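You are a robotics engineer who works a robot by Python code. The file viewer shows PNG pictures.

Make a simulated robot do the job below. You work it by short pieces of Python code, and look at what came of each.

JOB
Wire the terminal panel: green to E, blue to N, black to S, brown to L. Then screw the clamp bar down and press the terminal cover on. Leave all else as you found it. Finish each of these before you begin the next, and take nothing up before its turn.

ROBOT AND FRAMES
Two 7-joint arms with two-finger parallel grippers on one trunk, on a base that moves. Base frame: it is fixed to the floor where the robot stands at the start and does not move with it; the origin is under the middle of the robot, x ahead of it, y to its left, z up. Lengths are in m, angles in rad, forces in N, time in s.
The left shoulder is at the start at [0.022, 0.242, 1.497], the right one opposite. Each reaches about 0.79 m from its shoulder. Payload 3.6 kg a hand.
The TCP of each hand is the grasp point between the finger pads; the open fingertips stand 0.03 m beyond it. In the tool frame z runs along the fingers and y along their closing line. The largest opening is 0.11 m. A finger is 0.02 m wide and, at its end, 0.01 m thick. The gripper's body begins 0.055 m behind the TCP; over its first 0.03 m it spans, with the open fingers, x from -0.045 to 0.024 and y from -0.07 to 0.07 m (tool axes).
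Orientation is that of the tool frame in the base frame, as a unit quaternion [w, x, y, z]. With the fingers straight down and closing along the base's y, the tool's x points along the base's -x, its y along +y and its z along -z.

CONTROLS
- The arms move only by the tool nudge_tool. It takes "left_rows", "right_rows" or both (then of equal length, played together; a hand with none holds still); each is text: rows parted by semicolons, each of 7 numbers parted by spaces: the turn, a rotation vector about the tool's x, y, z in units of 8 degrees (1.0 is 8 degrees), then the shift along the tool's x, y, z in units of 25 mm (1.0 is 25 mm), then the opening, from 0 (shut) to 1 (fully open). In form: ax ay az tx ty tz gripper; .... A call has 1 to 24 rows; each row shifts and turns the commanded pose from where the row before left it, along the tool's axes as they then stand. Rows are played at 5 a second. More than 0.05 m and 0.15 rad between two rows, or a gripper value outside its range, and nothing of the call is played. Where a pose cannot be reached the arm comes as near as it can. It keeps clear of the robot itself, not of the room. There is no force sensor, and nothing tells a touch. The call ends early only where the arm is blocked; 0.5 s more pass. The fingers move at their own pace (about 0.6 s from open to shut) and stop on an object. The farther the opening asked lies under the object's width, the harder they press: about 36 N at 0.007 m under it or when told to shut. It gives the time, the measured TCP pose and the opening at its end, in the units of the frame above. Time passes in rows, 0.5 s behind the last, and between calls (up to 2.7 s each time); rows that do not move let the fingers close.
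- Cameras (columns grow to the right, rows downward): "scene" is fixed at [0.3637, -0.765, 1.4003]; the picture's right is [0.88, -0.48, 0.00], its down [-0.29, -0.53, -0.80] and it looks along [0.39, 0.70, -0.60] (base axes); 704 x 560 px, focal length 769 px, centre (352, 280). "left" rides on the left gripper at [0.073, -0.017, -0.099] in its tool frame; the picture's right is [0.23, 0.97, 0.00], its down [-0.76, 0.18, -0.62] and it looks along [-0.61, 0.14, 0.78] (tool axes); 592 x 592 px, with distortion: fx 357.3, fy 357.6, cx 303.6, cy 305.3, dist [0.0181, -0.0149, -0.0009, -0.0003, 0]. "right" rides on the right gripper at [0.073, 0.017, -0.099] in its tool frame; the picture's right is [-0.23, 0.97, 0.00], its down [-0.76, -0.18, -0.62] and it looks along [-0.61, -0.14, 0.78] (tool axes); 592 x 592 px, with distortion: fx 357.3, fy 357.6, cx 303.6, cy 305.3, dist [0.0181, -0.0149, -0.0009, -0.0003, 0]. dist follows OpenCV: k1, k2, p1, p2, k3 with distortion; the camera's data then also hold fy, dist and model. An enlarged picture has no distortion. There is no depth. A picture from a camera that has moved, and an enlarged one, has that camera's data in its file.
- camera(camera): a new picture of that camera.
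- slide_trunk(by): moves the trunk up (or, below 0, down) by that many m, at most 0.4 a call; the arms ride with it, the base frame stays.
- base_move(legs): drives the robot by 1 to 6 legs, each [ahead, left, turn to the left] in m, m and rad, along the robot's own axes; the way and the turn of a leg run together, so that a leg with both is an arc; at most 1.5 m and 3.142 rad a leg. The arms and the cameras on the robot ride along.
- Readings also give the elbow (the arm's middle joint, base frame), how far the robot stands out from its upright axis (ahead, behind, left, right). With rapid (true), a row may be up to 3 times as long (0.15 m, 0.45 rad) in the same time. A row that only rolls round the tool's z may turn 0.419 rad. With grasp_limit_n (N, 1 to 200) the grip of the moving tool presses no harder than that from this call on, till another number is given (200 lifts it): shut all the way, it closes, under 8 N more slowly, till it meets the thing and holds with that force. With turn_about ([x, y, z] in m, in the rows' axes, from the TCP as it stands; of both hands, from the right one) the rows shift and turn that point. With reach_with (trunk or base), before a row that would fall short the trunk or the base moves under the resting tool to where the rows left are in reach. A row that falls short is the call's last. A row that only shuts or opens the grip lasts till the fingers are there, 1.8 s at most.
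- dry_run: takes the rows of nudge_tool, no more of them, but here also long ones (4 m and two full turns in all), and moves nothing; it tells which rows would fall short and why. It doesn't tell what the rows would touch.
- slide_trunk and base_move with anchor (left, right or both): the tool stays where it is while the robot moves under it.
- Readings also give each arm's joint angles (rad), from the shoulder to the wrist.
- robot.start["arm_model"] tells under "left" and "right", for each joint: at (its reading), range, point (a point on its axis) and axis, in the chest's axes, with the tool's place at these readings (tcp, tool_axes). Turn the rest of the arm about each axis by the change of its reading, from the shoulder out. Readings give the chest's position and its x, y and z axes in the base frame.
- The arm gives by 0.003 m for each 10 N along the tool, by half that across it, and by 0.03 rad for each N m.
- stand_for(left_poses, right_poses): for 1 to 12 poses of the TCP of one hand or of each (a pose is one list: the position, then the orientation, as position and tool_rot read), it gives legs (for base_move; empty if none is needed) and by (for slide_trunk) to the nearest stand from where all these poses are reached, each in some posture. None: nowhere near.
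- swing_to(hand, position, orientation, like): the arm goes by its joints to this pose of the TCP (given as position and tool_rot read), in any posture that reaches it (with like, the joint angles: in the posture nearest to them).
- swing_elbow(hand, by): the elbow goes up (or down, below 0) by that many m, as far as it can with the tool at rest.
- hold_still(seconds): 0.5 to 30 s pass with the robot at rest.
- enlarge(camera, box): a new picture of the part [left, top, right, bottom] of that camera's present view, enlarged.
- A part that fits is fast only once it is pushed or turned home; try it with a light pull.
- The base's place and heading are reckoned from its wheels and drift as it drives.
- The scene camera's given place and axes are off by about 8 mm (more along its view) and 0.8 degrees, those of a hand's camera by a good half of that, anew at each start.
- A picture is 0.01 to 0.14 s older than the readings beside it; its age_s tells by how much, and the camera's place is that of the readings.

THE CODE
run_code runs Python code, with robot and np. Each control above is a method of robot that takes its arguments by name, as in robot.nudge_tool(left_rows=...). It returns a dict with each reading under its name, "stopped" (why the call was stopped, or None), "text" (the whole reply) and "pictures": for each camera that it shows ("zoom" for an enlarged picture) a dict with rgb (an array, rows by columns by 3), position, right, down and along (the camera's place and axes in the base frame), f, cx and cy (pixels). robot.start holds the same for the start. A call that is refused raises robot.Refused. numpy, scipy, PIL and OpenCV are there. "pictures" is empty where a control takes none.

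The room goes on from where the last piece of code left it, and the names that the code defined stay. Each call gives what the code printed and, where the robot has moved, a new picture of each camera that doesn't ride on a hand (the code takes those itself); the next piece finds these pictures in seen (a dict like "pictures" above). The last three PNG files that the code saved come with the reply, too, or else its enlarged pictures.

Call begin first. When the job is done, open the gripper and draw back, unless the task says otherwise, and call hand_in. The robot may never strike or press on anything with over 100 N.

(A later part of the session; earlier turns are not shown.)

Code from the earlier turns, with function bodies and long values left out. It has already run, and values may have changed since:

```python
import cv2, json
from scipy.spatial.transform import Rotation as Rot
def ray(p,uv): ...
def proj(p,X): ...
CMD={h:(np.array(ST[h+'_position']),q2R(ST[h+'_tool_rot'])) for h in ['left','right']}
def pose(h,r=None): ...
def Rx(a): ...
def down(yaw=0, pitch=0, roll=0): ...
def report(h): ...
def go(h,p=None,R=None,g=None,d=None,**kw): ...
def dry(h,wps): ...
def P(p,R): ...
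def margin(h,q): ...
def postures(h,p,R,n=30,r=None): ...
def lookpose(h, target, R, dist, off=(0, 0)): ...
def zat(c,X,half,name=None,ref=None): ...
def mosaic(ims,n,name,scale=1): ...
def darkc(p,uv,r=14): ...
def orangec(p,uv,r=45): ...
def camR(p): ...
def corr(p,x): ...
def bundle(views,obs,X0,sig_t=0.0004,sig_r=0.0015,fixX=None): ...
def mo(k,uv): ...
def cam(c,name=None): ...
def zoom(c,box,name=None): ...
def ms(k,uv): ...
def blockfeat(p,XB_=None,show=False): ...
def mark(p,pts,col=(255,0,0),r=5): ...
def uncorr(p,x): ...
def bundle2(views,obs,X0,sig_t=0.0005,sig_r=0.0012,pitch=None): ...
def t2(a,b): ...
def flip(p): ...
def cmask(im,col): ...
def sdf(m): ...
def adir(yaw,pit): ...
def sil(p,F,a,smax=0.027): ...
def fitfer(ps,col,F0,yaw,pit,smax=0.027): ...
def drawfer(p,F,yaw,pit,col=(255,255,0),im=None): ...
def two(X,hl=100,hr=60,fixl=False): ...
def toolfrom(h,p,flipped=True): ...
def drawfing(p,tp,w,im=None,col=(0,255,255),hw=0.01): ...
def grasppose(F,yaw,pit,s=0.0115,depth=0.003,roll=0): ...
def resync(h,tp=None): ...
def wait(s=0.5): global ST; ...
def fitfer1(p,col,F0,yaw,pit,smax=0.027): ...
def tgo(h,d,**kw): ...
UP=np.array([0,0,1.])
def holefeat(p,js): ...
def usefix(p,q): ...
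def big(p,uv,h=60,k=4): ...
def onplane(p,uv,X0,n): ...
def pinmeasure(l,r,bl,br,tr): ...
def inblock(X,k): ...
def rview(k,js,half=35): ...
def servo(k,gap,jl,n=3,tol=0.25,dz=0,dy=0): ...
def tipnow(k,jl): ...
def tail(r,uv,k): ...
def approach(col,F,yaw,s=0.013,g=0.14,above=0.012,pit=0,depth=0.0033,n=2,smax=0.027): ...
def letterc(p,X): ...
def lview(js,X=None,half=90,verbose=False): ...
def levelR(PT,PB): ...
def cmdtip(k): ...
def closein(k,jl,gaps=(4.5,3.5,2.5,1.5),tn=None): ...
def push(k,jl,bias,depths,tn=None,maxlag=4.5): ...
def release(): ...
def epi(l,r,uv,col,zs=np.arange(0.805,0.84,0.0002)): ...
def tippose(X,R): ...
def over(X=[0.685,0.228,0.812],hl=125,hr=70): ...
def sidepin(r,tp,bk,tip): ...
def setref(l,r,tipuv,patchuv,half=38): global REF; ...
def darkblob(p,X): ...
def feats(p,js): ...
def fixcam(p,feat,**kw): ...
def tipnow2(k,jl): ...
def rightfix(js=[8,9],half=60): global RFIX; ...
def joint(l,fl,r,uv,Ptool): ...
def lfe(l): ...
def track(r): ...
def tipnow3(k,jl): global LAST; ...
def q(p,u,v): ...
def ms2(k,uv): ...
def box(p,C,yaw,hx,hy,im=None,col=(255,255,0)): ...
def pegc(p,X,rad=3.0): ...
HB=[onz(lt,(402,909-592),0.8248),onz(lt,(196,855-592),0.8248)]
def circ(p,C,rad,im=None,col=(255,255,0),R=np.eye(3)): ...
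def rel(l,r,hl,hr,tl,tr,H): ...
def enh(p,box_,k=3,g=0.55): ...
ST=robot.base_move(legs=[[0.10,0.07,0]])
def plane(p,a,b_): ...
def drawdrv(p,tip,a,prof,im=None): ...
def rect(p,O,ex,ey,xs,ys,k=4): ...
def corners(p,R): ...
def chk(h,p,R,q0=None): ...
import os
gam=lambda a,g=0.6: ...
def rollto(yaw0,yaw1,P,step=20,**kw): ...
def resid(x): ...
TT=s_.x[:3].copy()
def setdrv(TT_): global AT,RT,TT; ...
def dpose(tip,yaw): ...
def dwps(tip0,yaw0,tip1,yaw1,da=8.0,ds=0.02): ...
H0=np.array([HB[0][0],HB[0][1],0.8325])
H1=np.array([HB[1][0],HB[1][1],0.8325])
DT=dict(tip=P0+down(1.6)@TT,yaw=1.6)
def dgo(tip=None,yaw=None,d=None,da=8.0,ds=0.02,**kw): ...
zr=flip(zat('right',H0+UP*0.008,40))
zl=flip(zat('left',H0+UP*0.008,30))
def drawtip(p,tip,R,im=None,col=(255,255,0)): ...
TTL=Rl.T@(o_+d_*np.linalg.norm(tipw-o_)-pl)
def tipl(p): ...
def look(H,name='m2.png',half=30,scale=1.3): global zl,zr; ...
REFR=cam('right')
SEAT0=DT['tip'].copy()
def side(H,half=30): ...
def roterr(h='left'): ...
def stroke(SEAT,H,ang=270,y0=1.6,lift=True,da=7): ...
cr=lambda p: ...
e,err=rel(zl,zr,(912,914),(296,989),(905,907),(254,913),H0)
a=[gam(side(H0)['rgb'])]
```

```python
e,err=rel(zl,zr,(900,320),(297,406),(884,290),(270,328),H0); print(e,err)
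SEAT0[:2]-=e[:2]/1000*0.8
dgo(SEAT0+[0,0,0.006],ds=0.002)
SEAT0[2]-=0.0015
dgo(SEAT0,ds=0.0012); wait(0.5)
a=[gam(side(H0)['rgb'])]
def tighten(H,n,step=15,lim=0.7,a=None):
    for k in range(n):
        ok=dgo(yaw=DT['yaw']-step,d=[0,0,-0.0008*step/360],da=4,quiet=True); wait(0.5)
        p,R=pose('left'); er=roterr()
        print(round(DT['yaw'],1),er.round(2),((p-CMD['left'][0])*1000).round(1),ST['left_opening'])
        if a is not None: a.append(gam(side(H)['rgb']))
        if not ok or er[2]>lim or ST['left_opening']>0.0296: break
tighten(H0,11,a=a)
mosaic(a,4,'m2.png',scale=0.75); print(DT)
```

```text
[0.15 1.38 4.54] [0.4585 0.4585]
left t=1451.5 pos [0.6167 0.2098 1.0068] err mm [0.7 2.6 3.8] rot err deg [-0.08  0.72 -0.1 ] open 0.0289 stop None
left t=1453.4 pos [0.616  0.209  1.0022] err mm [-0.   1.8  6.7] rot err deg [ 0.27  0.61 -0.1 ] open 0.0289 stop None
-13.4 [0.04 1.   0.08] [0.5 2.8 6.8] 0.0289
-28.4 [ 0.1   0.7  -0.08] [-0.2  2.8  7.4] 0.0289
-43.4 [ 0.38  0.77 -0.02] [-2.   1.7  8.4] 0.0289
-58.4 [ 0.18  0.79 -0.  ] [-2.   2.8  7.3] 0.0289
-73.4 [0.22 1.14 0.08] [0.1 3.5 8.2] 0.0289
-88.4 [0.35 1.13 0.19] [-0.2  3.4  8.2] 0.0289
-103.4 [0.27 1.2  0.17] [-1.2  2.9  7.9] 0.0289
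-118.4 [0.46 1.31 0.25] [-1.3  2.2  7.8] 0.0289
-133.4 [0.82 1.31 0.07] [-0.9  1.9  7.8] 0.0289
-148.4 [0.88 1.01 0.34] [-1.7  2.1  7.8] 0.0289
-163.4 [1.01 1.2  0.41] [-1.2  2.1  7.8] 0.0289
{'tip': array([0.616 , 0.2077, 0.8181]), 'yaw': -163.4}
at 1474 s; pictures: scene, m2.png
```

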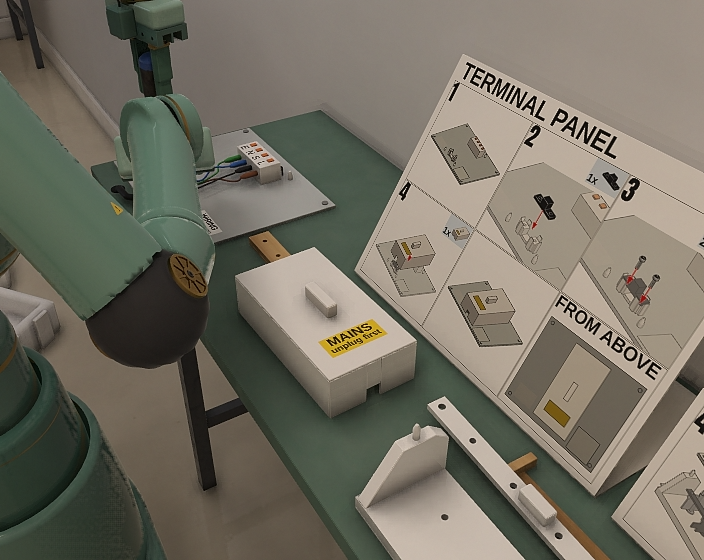

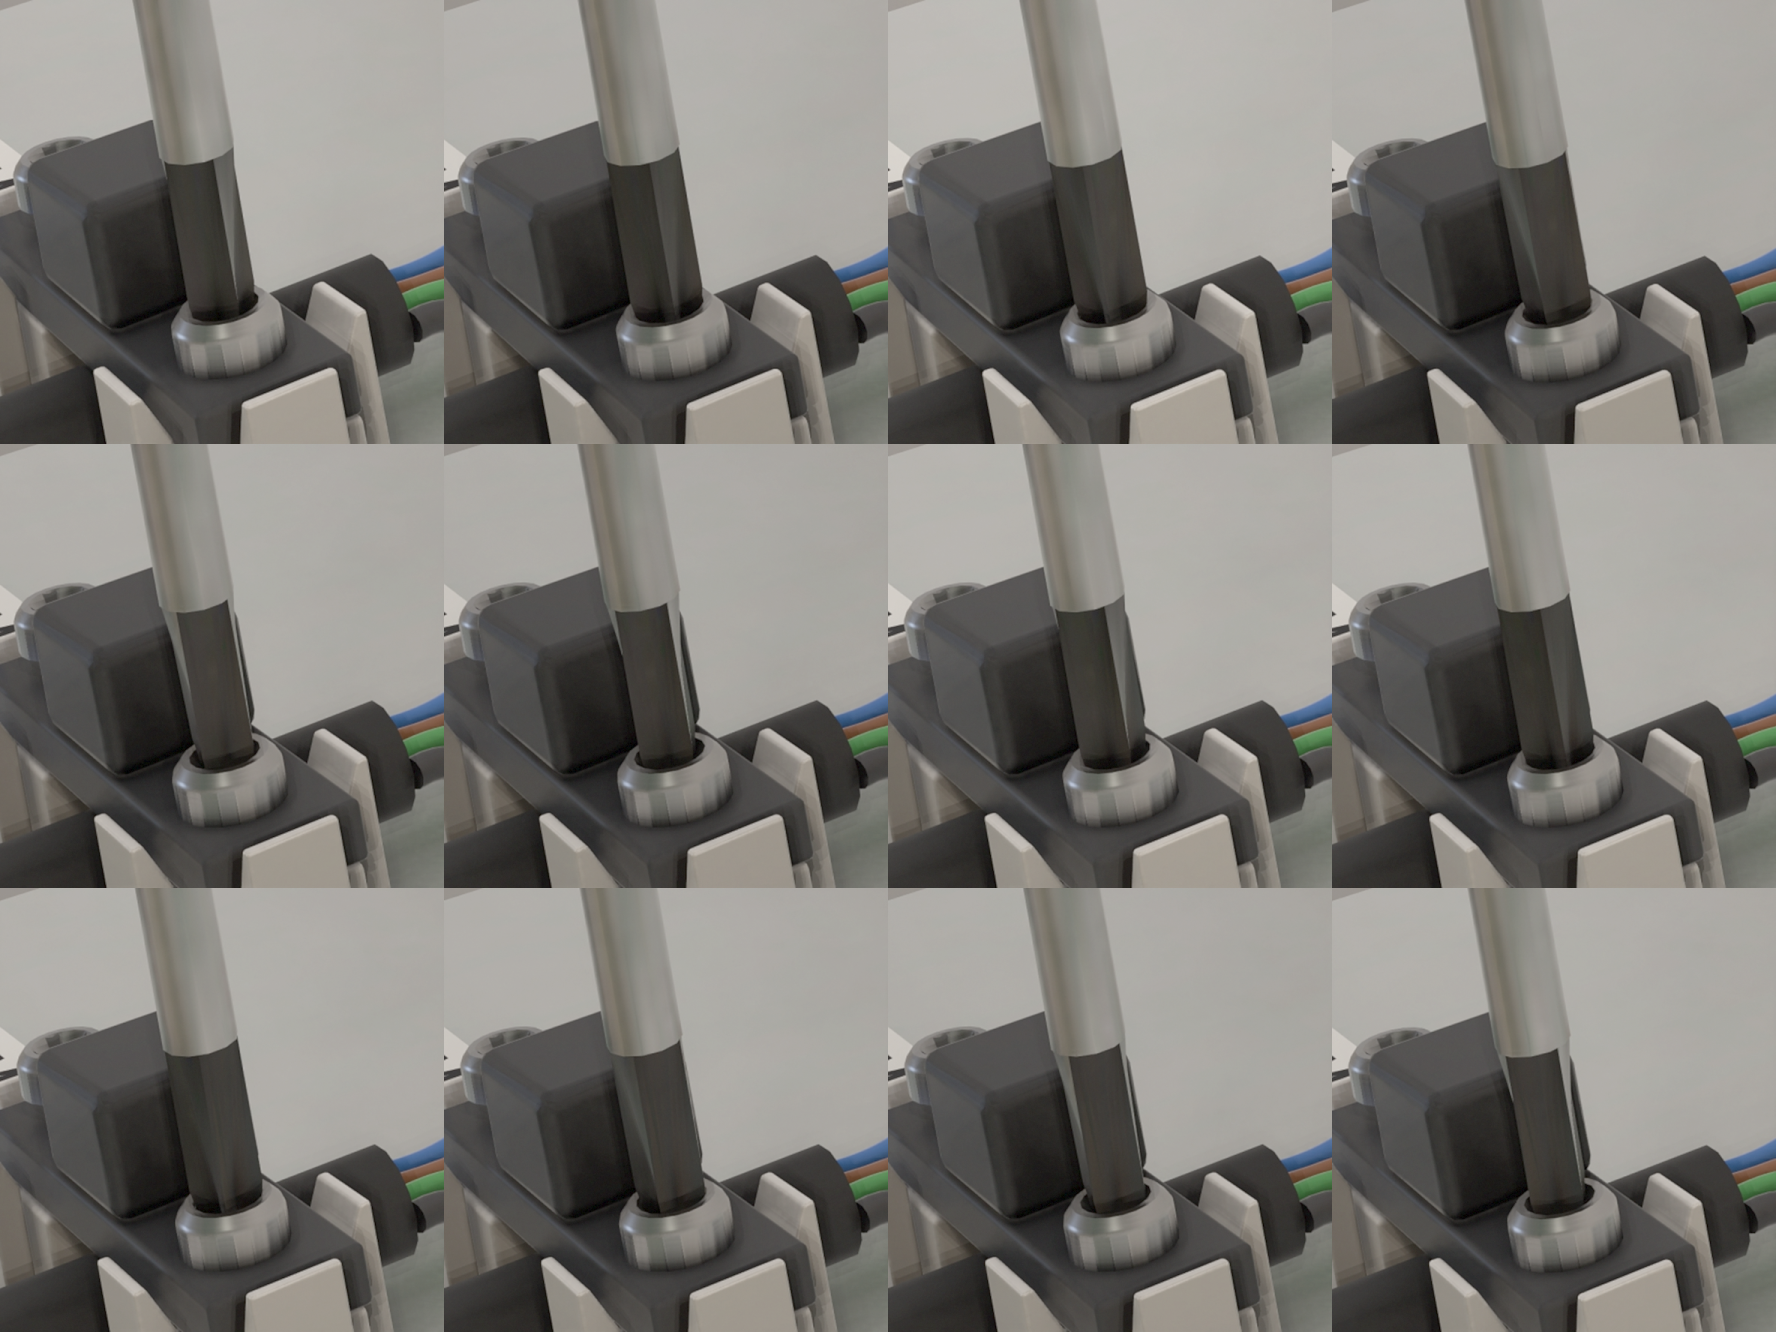

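```python
dgo(d=[-0.002,0.002,0],ds=0.001); wait(0.5); print(roterr().round(2))
a=[gam(side(H0,20)['rgb'])]
def tighten(H,n,step=15,lim=0.7,a=None,half=20):
    for k in range(n):
        ok=dgo(yaw=DT['yaw']-step,d=[0,0,-0.0008*step/360],da=4,quiet=True); wait(0.5)
        p,R=pose('left'); er=roterr()
        print(round(DT['yaw'],1),er.round(2),((p-CMD['left'][0])*1000).round(1),ST['left_opening'])
        if a is not None: a.append(gam(side(H,half)['rgb']))
        if not ok or er[2]>lim or ST['left_opening']>0.0300: break
tighten(H0,7,step=10,lim=1.2,a=a)
mosaic(a,4,'m2.png',scale=0.75); print(DT)
```

```text
left t=1474.4 pos [0.614  0.2135 1.0022] err mm [0.1 3.3 7.1] rot err deg [0.49 0.78 0.19] open 0.0289 stop None
[0.28 0.63 0.08]
-173.4 [0.59 0.63 0.39] [-0.1  3.2  7. ] 0.0289
-183.4 [0.44 0.71 0.41] [0.1 3.7 7. ] 0.0289
-193.4 [0.49 0.56 0.07] [1.4 2.4 6.7] 0.0289
-203.4 [ 0.63  0.38 -0.03] [1.1 2.  6.7] 0.0289
-213.4 [0.9  0.38 0.26] [-0.6  2.5  7.2] 0.0289
-223.4 [0.81 0.37 0.68] [-0.2  2.9  7.2] 0.0289
-233.4 [0.77 0.21 0.42] [-0.2  3.8  8.6] 0.0289
{'tip': array([0.614 , 0.2097, 0.818 ]), 'yaw': -233.4}
at 1487 s; pictures: scene, m2.png
```

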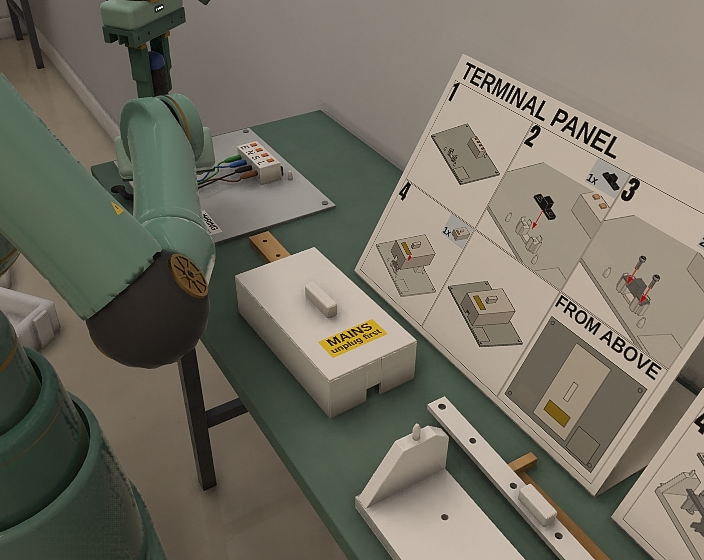

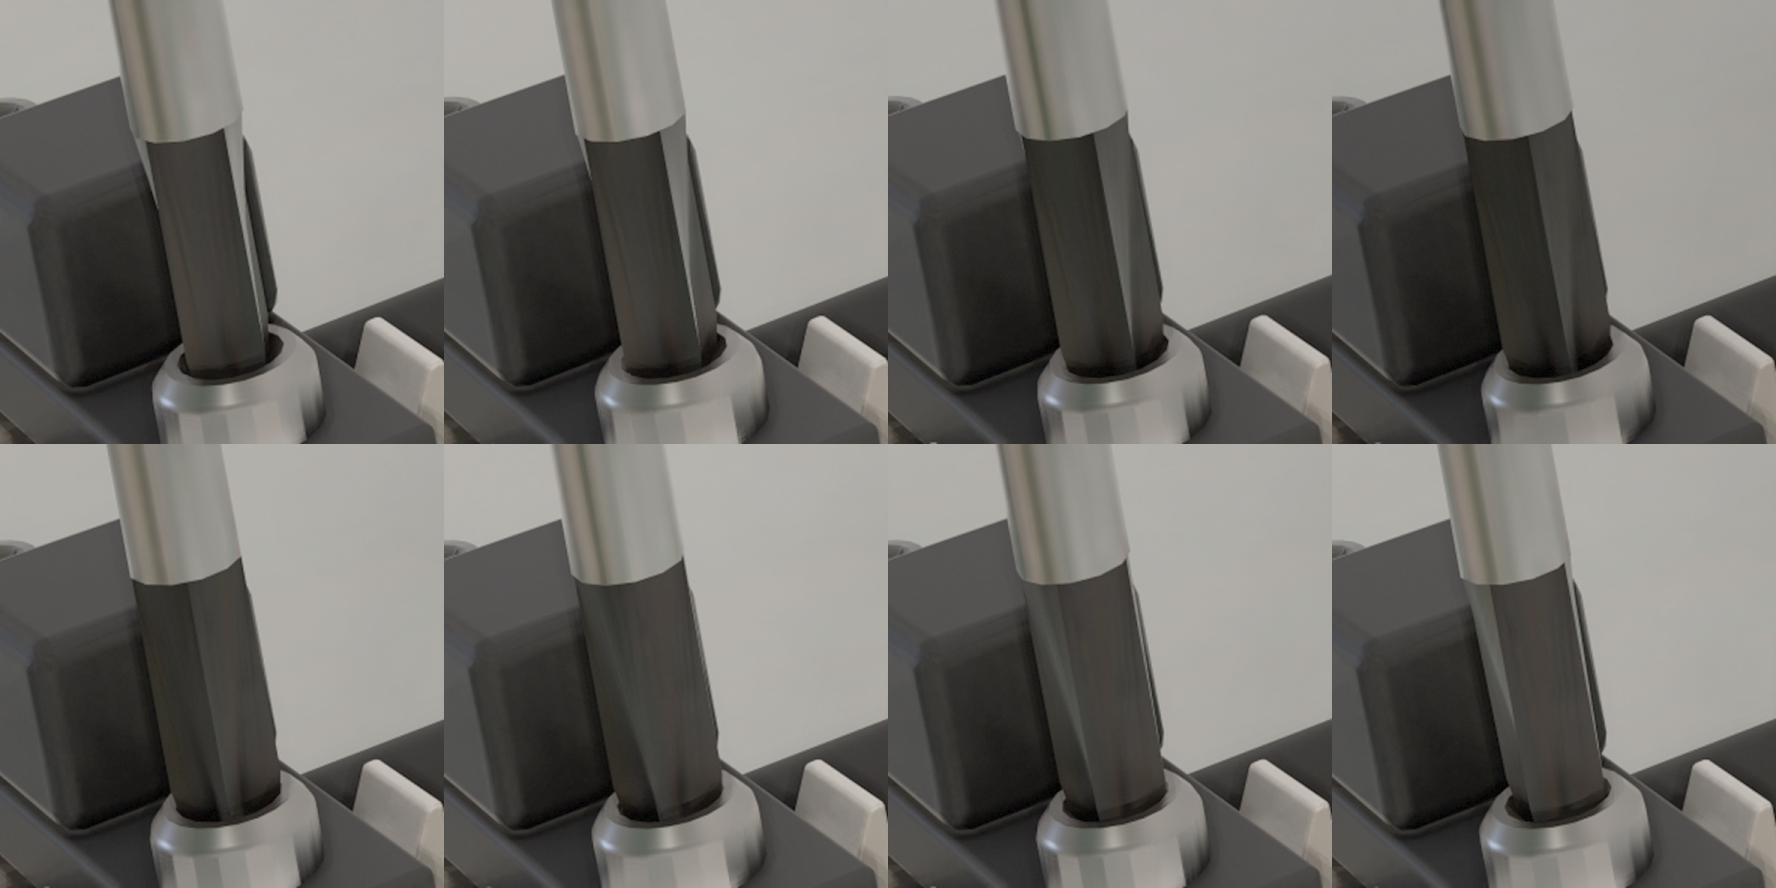

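```python
aprev=a
SEAT0=DT['tip'].copy()
dgo(d=[0,0,0.013],ds=0.003,quiet=True)
dgo(yaw=1.6,da=8.2); 
dgo(d=[0.004,0,0.004],ds=0.003); wait(0.5)
look(H0-UP*0.004,scale=1); print(tipl(zl),DT)
zr2=flip(zat('right',H0-UP*0.005,12,ref=REFR)); zl2=flip(zat('left',H0-UP*0.004,12))
mosaic([gam(zr['rgb']),mark(gam(zl['rgb']),tipl(zl)[None],(255,0,0),5),gam(zr2['rgb']),gam(zl2['rgb'])],2,'m2.png')
```

```text
left t=1494.8 pos [0.6138 0.2114 1.0124] err mm [-0.2  2.2  4.4] rot err deg [-0.07  0.49  0.12] open 0.0289 stop None
left t=1495.5 pos [0.6181 0.2113 1.0152] err mm [0.1 2.1 3.2] rot err deg [-0.07  0.49  0.01] open 0.0289 stop None
[324.2305 239.2505] {'tip': array([0.618 , 0.2097, 0.835 ]), 'yaw': 1.6}
at 1496 s; pictures: scene, m2.png
```

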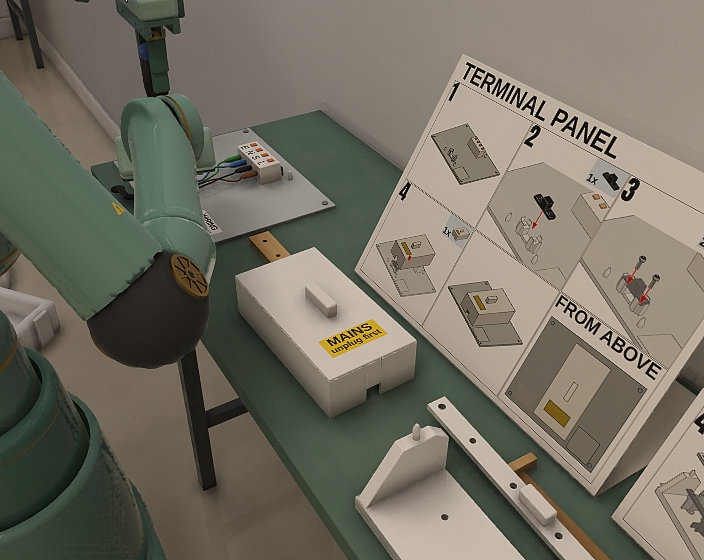

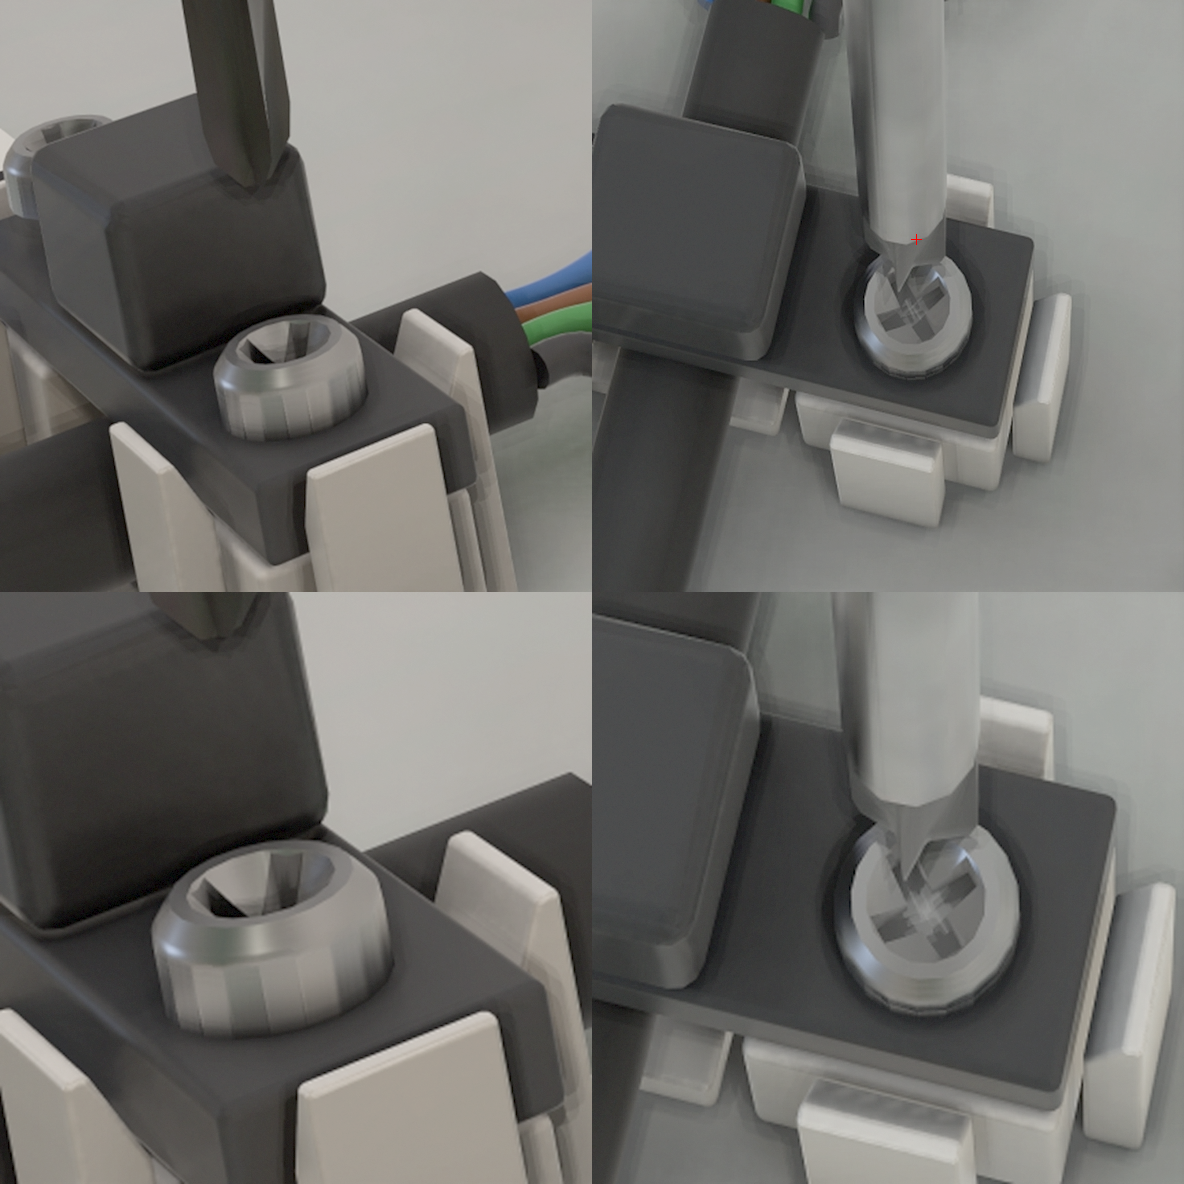

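```python
def st(im,lo=60,hi=200): return np.clip((im.astype(float)-lo)*255/(hi-lo),0,255).astype(np.uint8)
cs=[cv2.resize(st(x[420:592,190:440]),None,fx=1.8,fy=1.8,interpolation=cv2.INTER_CUBIC) for x in aprev]
mosaic(cs,4,'m2.png')
import glob; fs=sorted(glob.glob('*zoom*.png'),key=os.path.getmtime); print(len(fs),fs[-30:])
```

```text
0 []
at 1496 s; pictures: m2.png
```

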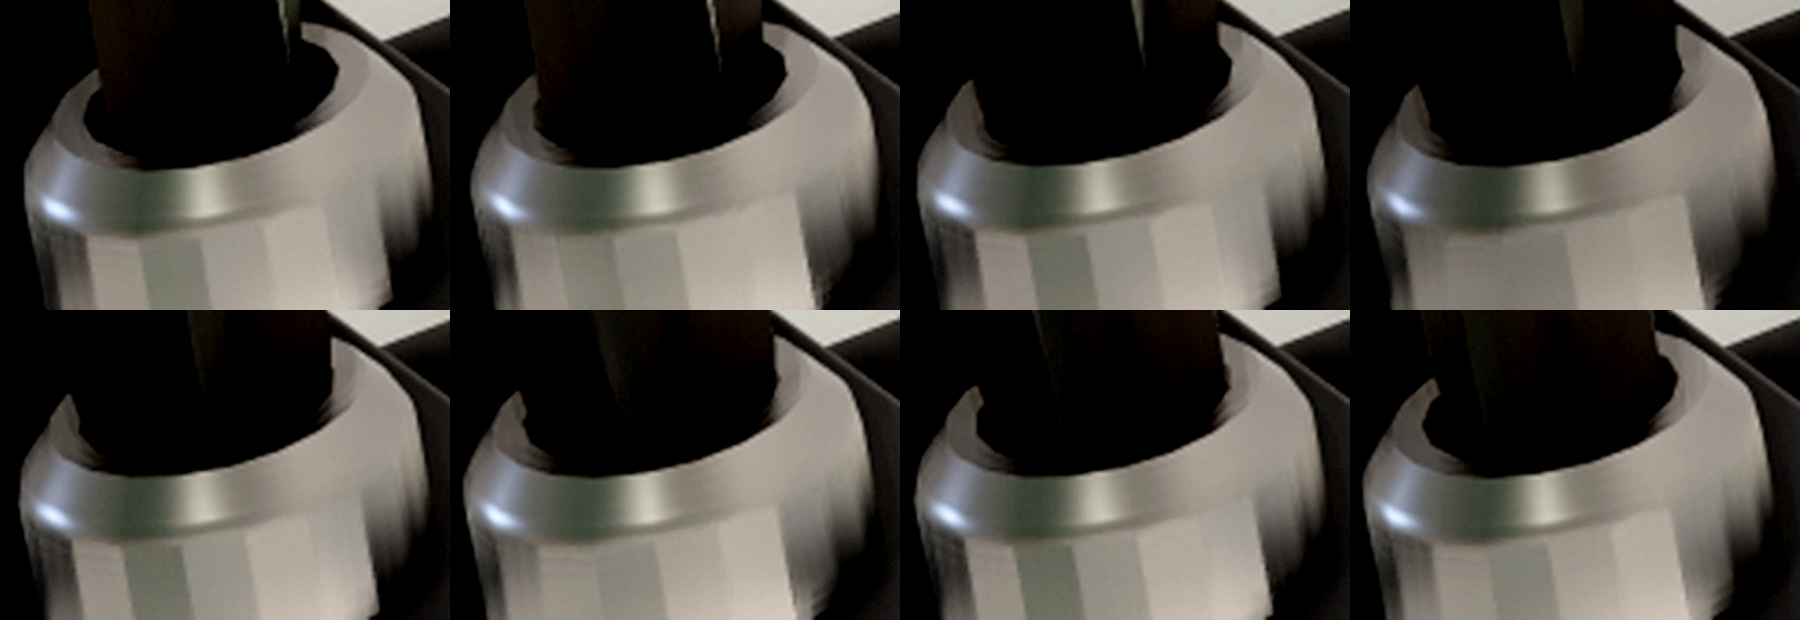

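```python
def update_tip(zl,finuv):
    global TTL
    a_,R_=toolfrom('left',zl); uv=np.array(finuv,float)%592+[10,-30]
    o_,d_=ray(zl,uv); ot=R_.T@(o_-a_); dt=R_.T@d_; P=ot+dt*(0.1767-ot[2])/dt[2]
    dl=P-TTL; TTL=P; print('shift mm',(dl*1000).round(2))
    setdrv(TT+[dl[0],dl[1],0]); print('TT',TT*1000)
    DT['tip']=CMD['left'][0]+CMD['left'][1]@TT
update_tip(zl,(902,291))
e,err=rel(zl,zr,(917,305),(288,340),tipl(zl),(253,187),H0); print(e,err,DT)
dgo(DT['tip']-np.array([e[0],e[1],e[2]-3.5])/1000,yaw=-42.4,ds=0.003,da=7); wait(0.6)
H0=np.array([HB[0][0],HB[0][1],0.8290])
look(H0,scale=1); print(tipl(zl),DT)
```

```text
shift mm [ 1.56 -0.05 -0.02]
TT [  1.0069  -3.299  177.    ]
[0.18 0.41 9.44] [0.4441 0.4441] {'tip': array([0.6164, 0.2096, 0.835 ]), 'yaw': 1.6}
left t=1497.8 pos [0.6161 0.21   1.0083] err mm [0.2 1.1 2.2] rot err deg [-0.24  0.65 -0.05] open 0.0289 stop None
[320.  241.3] {'tip': array([0.6163, 0.2092, 0.829 ]), 'yaw': -42.4}
at 1498 s; pictures: scene, m2.png
```

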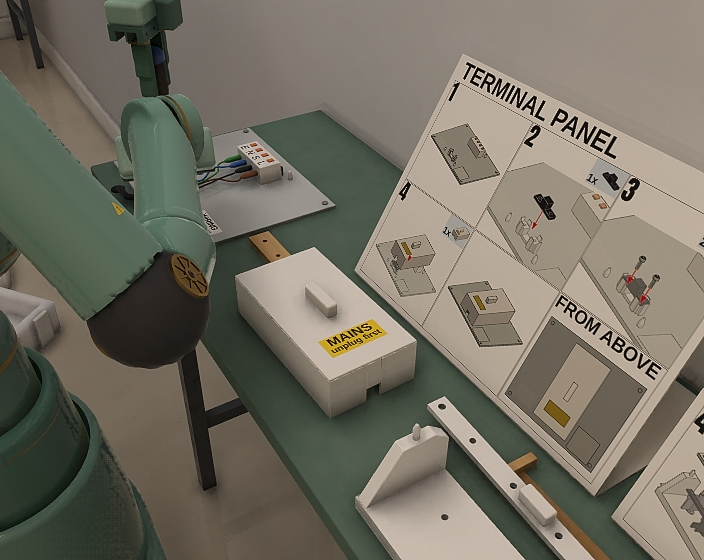

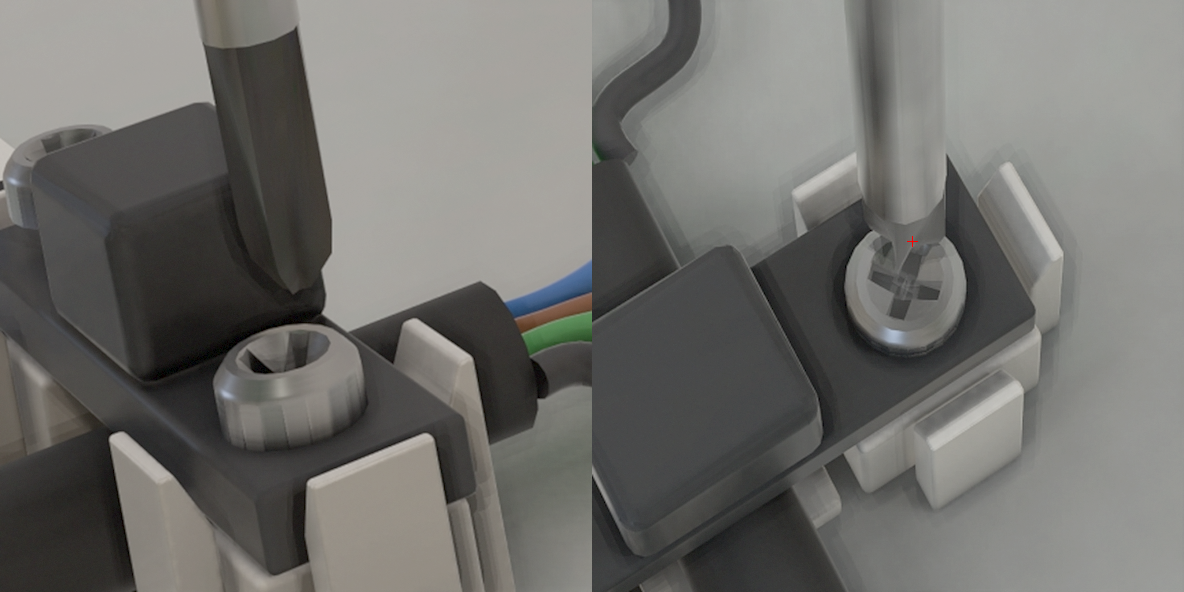

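```python
e,err=rel(zl,zr,(906,281),(288,350),(909,237),(294,291),H0); print(e,err)
dgo(d=[-e[0]/1000,-e[1]/1000,-(e[2]-0.5)/1000],ds=0.002)
dgo(d=[0,0,-0.0075],ds=0.0012); wait(0.5)
LOG=[]
def snap(H,half=20):
    p=flip(zat('right',H-UP*0.002,half,ref=REFR)); LOG.append((DT['yaw'],p,roterr(),pose('left')[0]-CMD['left'][0],ST['left_opening'])); return p
def tighten(H,n,step=12,lim=1.0):
    for k in range(n):
        ok=dgo(yaw=DT['yaw']-step,da=4,quiet=True); wait(0.5)
        snap(H); y,_,er,dp,op=LOG[-1]
        print(round(y,1),er.round(2),(dp*1000).round(1),op)
        if not ok or er[2]>lim or op>0.0300: break
snap(H0); print(LOG[-1][2:])
tighten(H0,7)
mosaic([st(gam(x[1]['rgb']),40,220) for x in LOG],4,'m2.png',scale=0.75); print(DT)
```

```text
[ 1.18 -1.12  3.85] [0.4871 0.4871]
left t=1499.1 pos [0.6166 0.2123 1.0052] err mm [1.9 2.3 2.5] rot err deg [0.02 0.67 0.06] open 0.0289 stop None
left t=1500.5 pos [0.6149 0.2107 1.0014] err mm [0.2 0.7 6.2] rot err deg [-0.13  0.61  0.1 ] open 0.0289 stop None
(array([ 0.0842,  0.5248, -0.0496]), array([0.0001, 0.0005, 0.0062]), 0.0289)
-54.4 [0.1  0.52 0.25] [0.  1.6 7.9] 0.0289
-66.4 [-0.    0.3   0.74] [-0.2  1.6  7.9] 0.0289
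-78.4 [-0.28  0.66  0.16] [0.2 1.2 7.2] 0.0289
-90.4 [-0.32  0.74  0.56] [-1.5  0.9  6.9] 0.0289
-102.4 [-0.52  0.85  0.95] [-1.6  0.8  6.8] 0.0289
-114.4 [-0.52  1.12  2.69] [-1.7  0.6  6.4] 0.03
{'tip': array([0.6151, 0.2103, 0.8182]), 'yaw': -114.4}
at 1512 s; pictures: scene, m2.png
```

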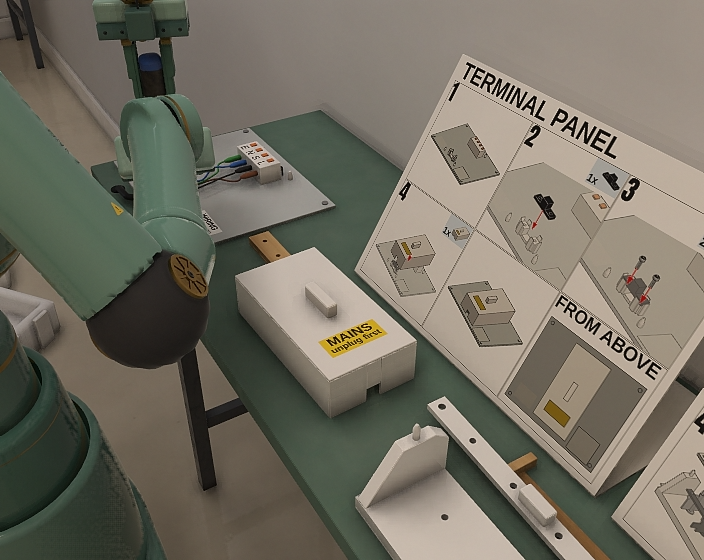

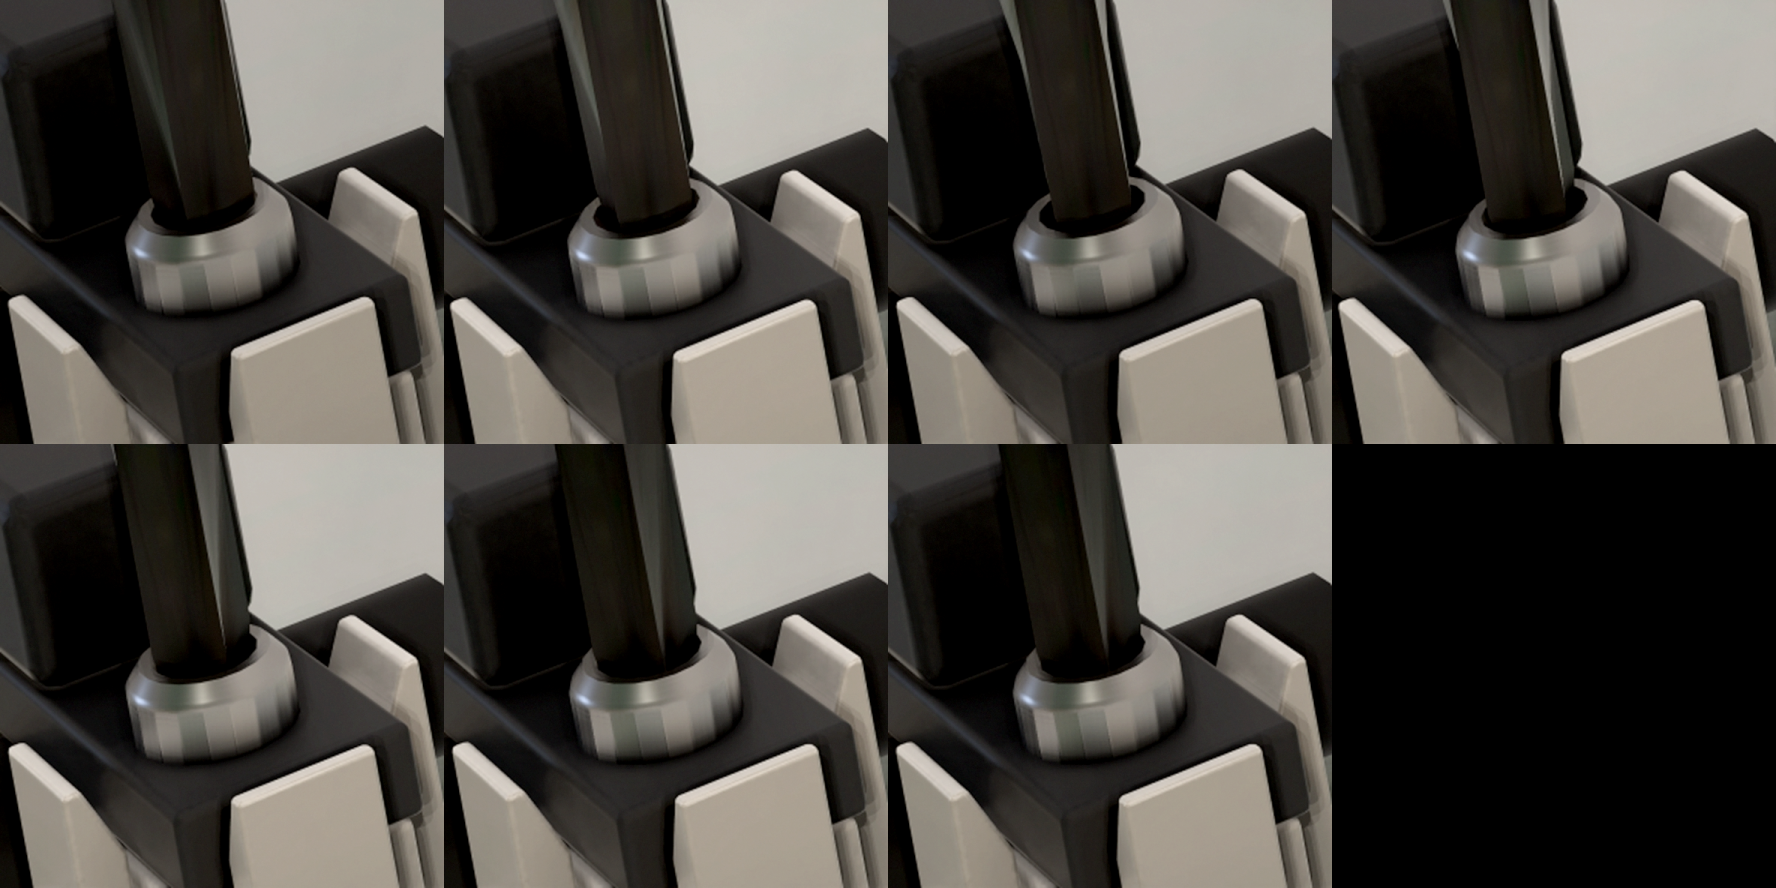

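```python
dgo(yaw=-106,da=3); wait(0.5); print(roterr().round(2),ST['left_opening'])
dgo(d=[0,0,0.012],ds=0.002)
dgo(d=[0,0,0.016],ds=0.004)
dgo(yaw=1.6,da=8); wait(0.5)
look(H0,scale=1); print(tipl(zl),DT)
```

```text
left t=1513.0 pos [0.6133 0.2115 1.002 ] err mm [-1.3  1.   6.8] rot err deg [-0.44  0.84 -0.27] open 0.03 stop None
[-0.44  0.84 -0.27] 0.03
left t=1515.0 pos [0.615  0.2146 1.0098] err mm [0.4 4.1 2.6] rot err deg [-0.08  0.54 -0.17] open 0.03 stop None
left t=1516.1 pos [0.615  0.2129 1.0266] err mm [0.4 2.4 3.4] rot err deg [-0.08  0.54 -0.17] open 0.03 stop None
left t=1519.3 pos [0.6141 0.2107 1.0264] err mm [-1.   0.9  3.2] rot err deg [-0.44  0.42 -0.22] open 0.0301 stop None
[339.8 231.4] {'tip': array([0.6151, 0.2103, 0.8462]), 'yaw': 1.6}
at 1520 s; pictures: scene, m2.png
```

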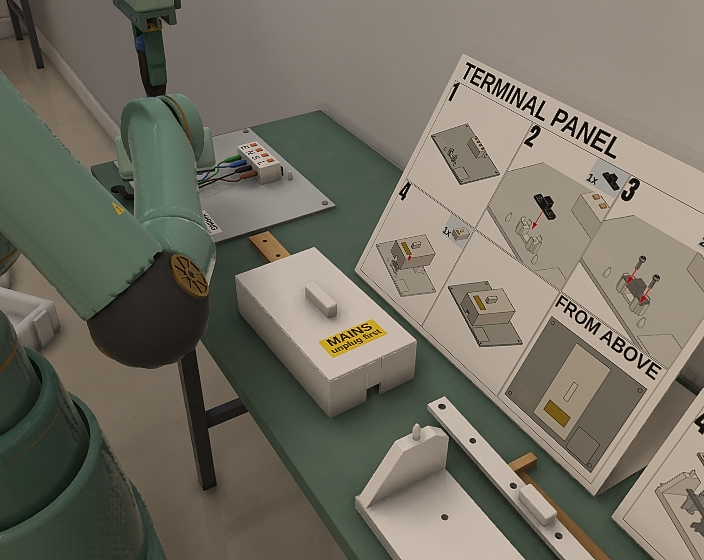

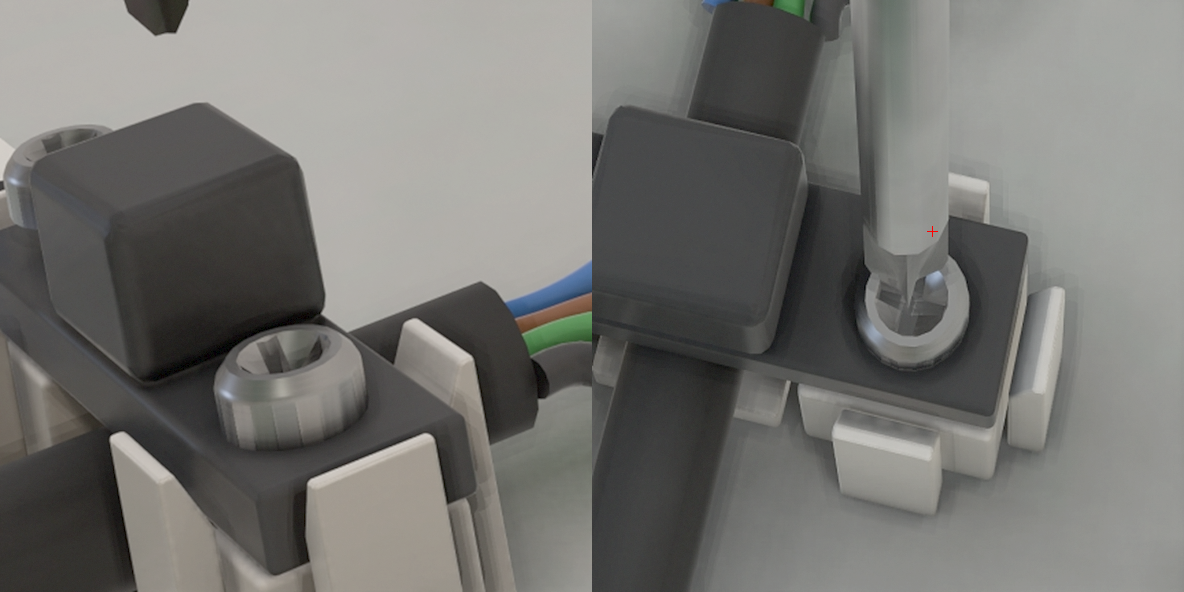

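```python
dgo(d=[0,0,0.004],ds=0.004,quiet=True)
dgo(np.array([0.620,0.232,0.852]),ds=0.005); wait(0.5)
zl=flip(zat('left',CMD['left'][0]+CMD['left'][1]@TT,14))
a_,R_=toolfrom('left',zl)
def drawtip2(p,P,R,roll,im=None):
    return drawtip(p,P,R@Rot.from_rotvec(AT*np.radians(roll)).as_matrix(),im)
im=gam(zl['rgb'])
uv=proj(zl,a_+R_@TTL)[0]; print(uv)
mosaic([im,drawtip2(zl,a_+R_@(TTL+[0.003,0.0015,0]),R_,-10,im.copy())],2,'m2.png',scale=1.4)
```

```text
left t=1521.7 pos [0.6188 0.2331 1.0311] err mm [-1.2  1.6  2.1] rot err deg [-0.44  0.53  0.01] open 0.0301 stop None
[256.9218 317.13  ]
at 1522 s; pictures: scene, m2.png
```

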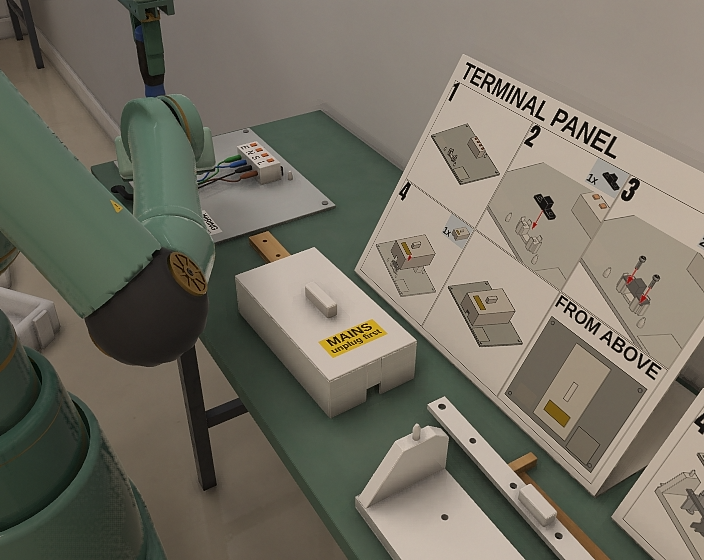

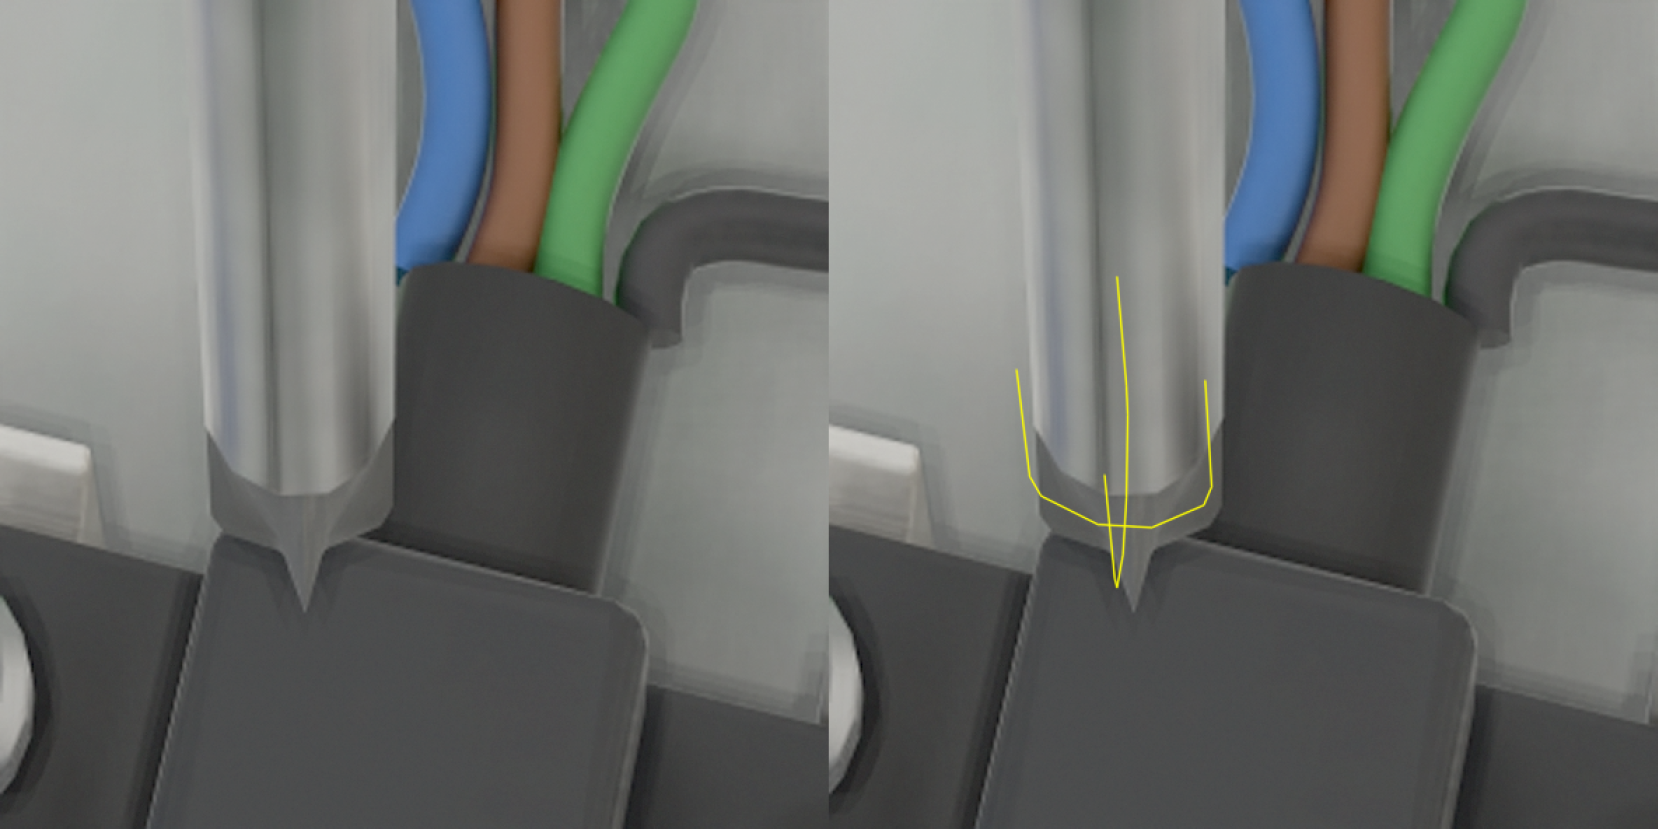

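```python
dl=np.array([0.0035,0.0012,0]); TTL=TTL+dl; setdrv(TT+dl); DT['tip']=CMD['left'][0]+CMD['left'][1]@TT; print(TT,DT)
FROLL=-13
Robs=down(50,42); pobs=lookpose('right',H1,Robs,0.25,(0,-0.30)); print(pobs, pobs+Robs@[0.073,0.017,-0.099], pobs+Robs@[0,0,0.03])
dry('right',[(pobs,Robs)])
dry('left',dwps(DT['tip'],DT['yaw'],H1+[0,0,0.01],-11.4,da=30)+dwps(H1,-11.4,H1-[0,0,0.012],-281.4,da=30))
```

```text
[ 0.0045 -0.0021  0.177 ] {'tip': array([0.6165, 0.2331, 0.852 ]), 'yaw': 1.6}
[0.5451 0.1733 0.9186] [0.4546 0.092  0.9434] [0.558  0.1887 0.8964]
right hand would fall short: row 1 (row 1: the arm would meet the robot's body; short by 0.019 m and 0.122 rad; the last pose is in reach with the trunk moved by 0.05 m; with reach_with the robot looks for a place from which the rows are in reach)
every row is in reach
at 1522 s; pictures: scene
```

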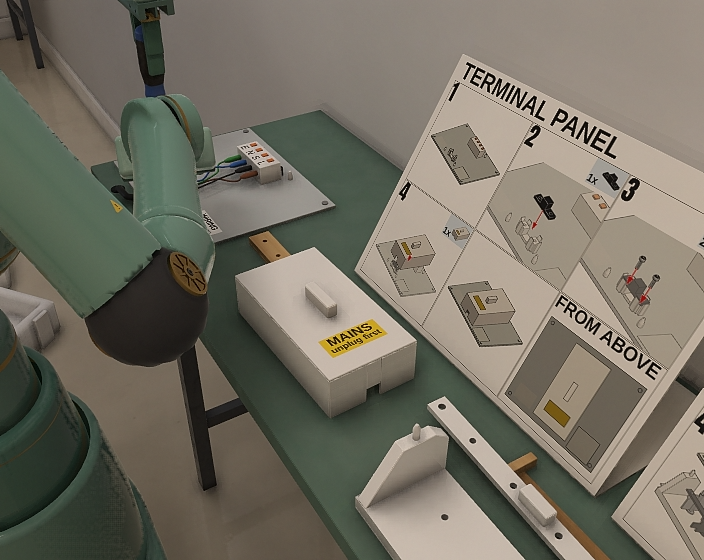

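```python
def camat(C,R): return np.array(C)-R@np.array([0.073,0.017,-0.099])
for hd,el,dist,yw,pt in [(52,26,0.24,70,42),(52,26,0.24,65,38),(55,26,0.24,72,45),(50,26,0.23,75,42)]:
    C=H1-dist*np.array([np.cos(np.radians(hd))*np.cos(np.radians(el)),np.sin(np.radians(hd))*np.cos(np.radians(el)),-np.sin(np.radians(el))])
    R=down(yw,pt); p=camat(C,R)
    d=R.T@(H1-C); al=np.array([-0.61,-0.14,0.78]); ri=np.array([-0.23,0.97,0]); dn=np.array([-0.76,-0.18,-0.62])
    print(hd,yw,pt,p.round(3),'px',(303+357*d@ri/(d@al)).round(),(305+357*d@dn/(d@al)).round(),'fingertips',(p+R@[0,0.035,0.03]).round(3),(p+R@[0,-0.035,0.03]).round(3)); dry('right',[(p,R)])
```

```text
52 70 42 [0.538 0.187 0.913] px 231.0 212.0 fingertips [0.512 0.218 0.891] [0.578 0.194 0.891]
every row is in reach
52 65 38 [0.547 0.18  0.905] px 267.0 234.0 fingertips [0.523 0.211 0.881] [0.586 0.182 0.881]
every row is in reach
55 72 45 [0.544 0.183 0.919] px 232.0 192.0 fingertips [0.517 0.214 0.898] [0.584 0.193 0.898]
every row is in reach
50 75 42 [0.529 0.203 0.909] px 188.0 214.0 fingertips [0.5   0.232 0.886] [0.568 0.214 0.886]
every row is in reach
at 1522 s; pictures: scene
```

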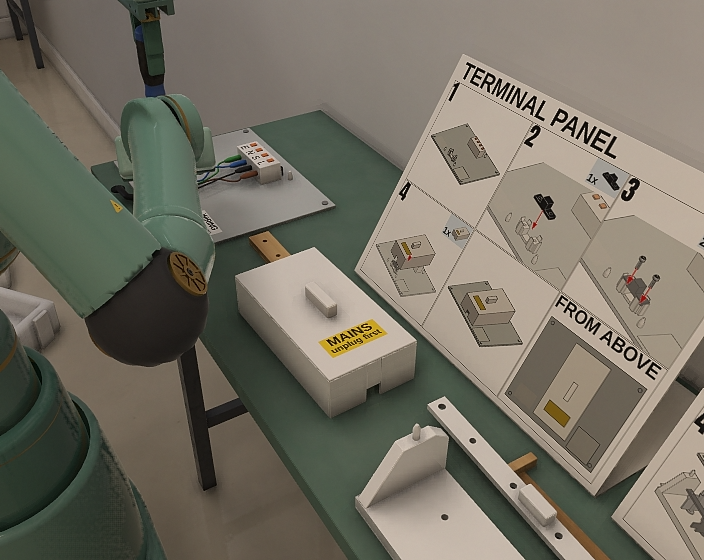

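```python
dgo(H1+[0.001,-0.0025,0.008],yaw=-11.4,ds=0.004)
hd,el,dist=52,26,0.24
C=H1-dist*np.array([np.cos(np.radians(hd))*np.cos(np.radians(el)),np.sin(np.radians(hd))*np.cos(np.radians(el)),-np.sin(np.radians(el))])
Robs=down(65,41); pobs=camat(C,Robs)
go('right',pobs,Robs,step=0.008,astep=0.04); wait(0.7)
REFR=cam('right')
look(H1,scale=1); print(tipl(zl),DT)
```

```text
left t=1523.7 pos [0.6155 0.2474 1.0204] err mm [0.7 0.8 2.8] rot err deg [-0.26  0.88 -0.08] open 0.0301 stop None
right t=1526.0 pos [0.5481 0.1798 0.9105] err mm [ 0.9 -1.5 -0.4] rot err deg [-0.42 -0.1   0.08] open 0.0661 stop None
[302.8538 247.0485] {'tip': array([0.6149, 0.2471, 0.8405]), 'yaw': -11.4}
at 1527 s; pictures: scene, m2.png
```

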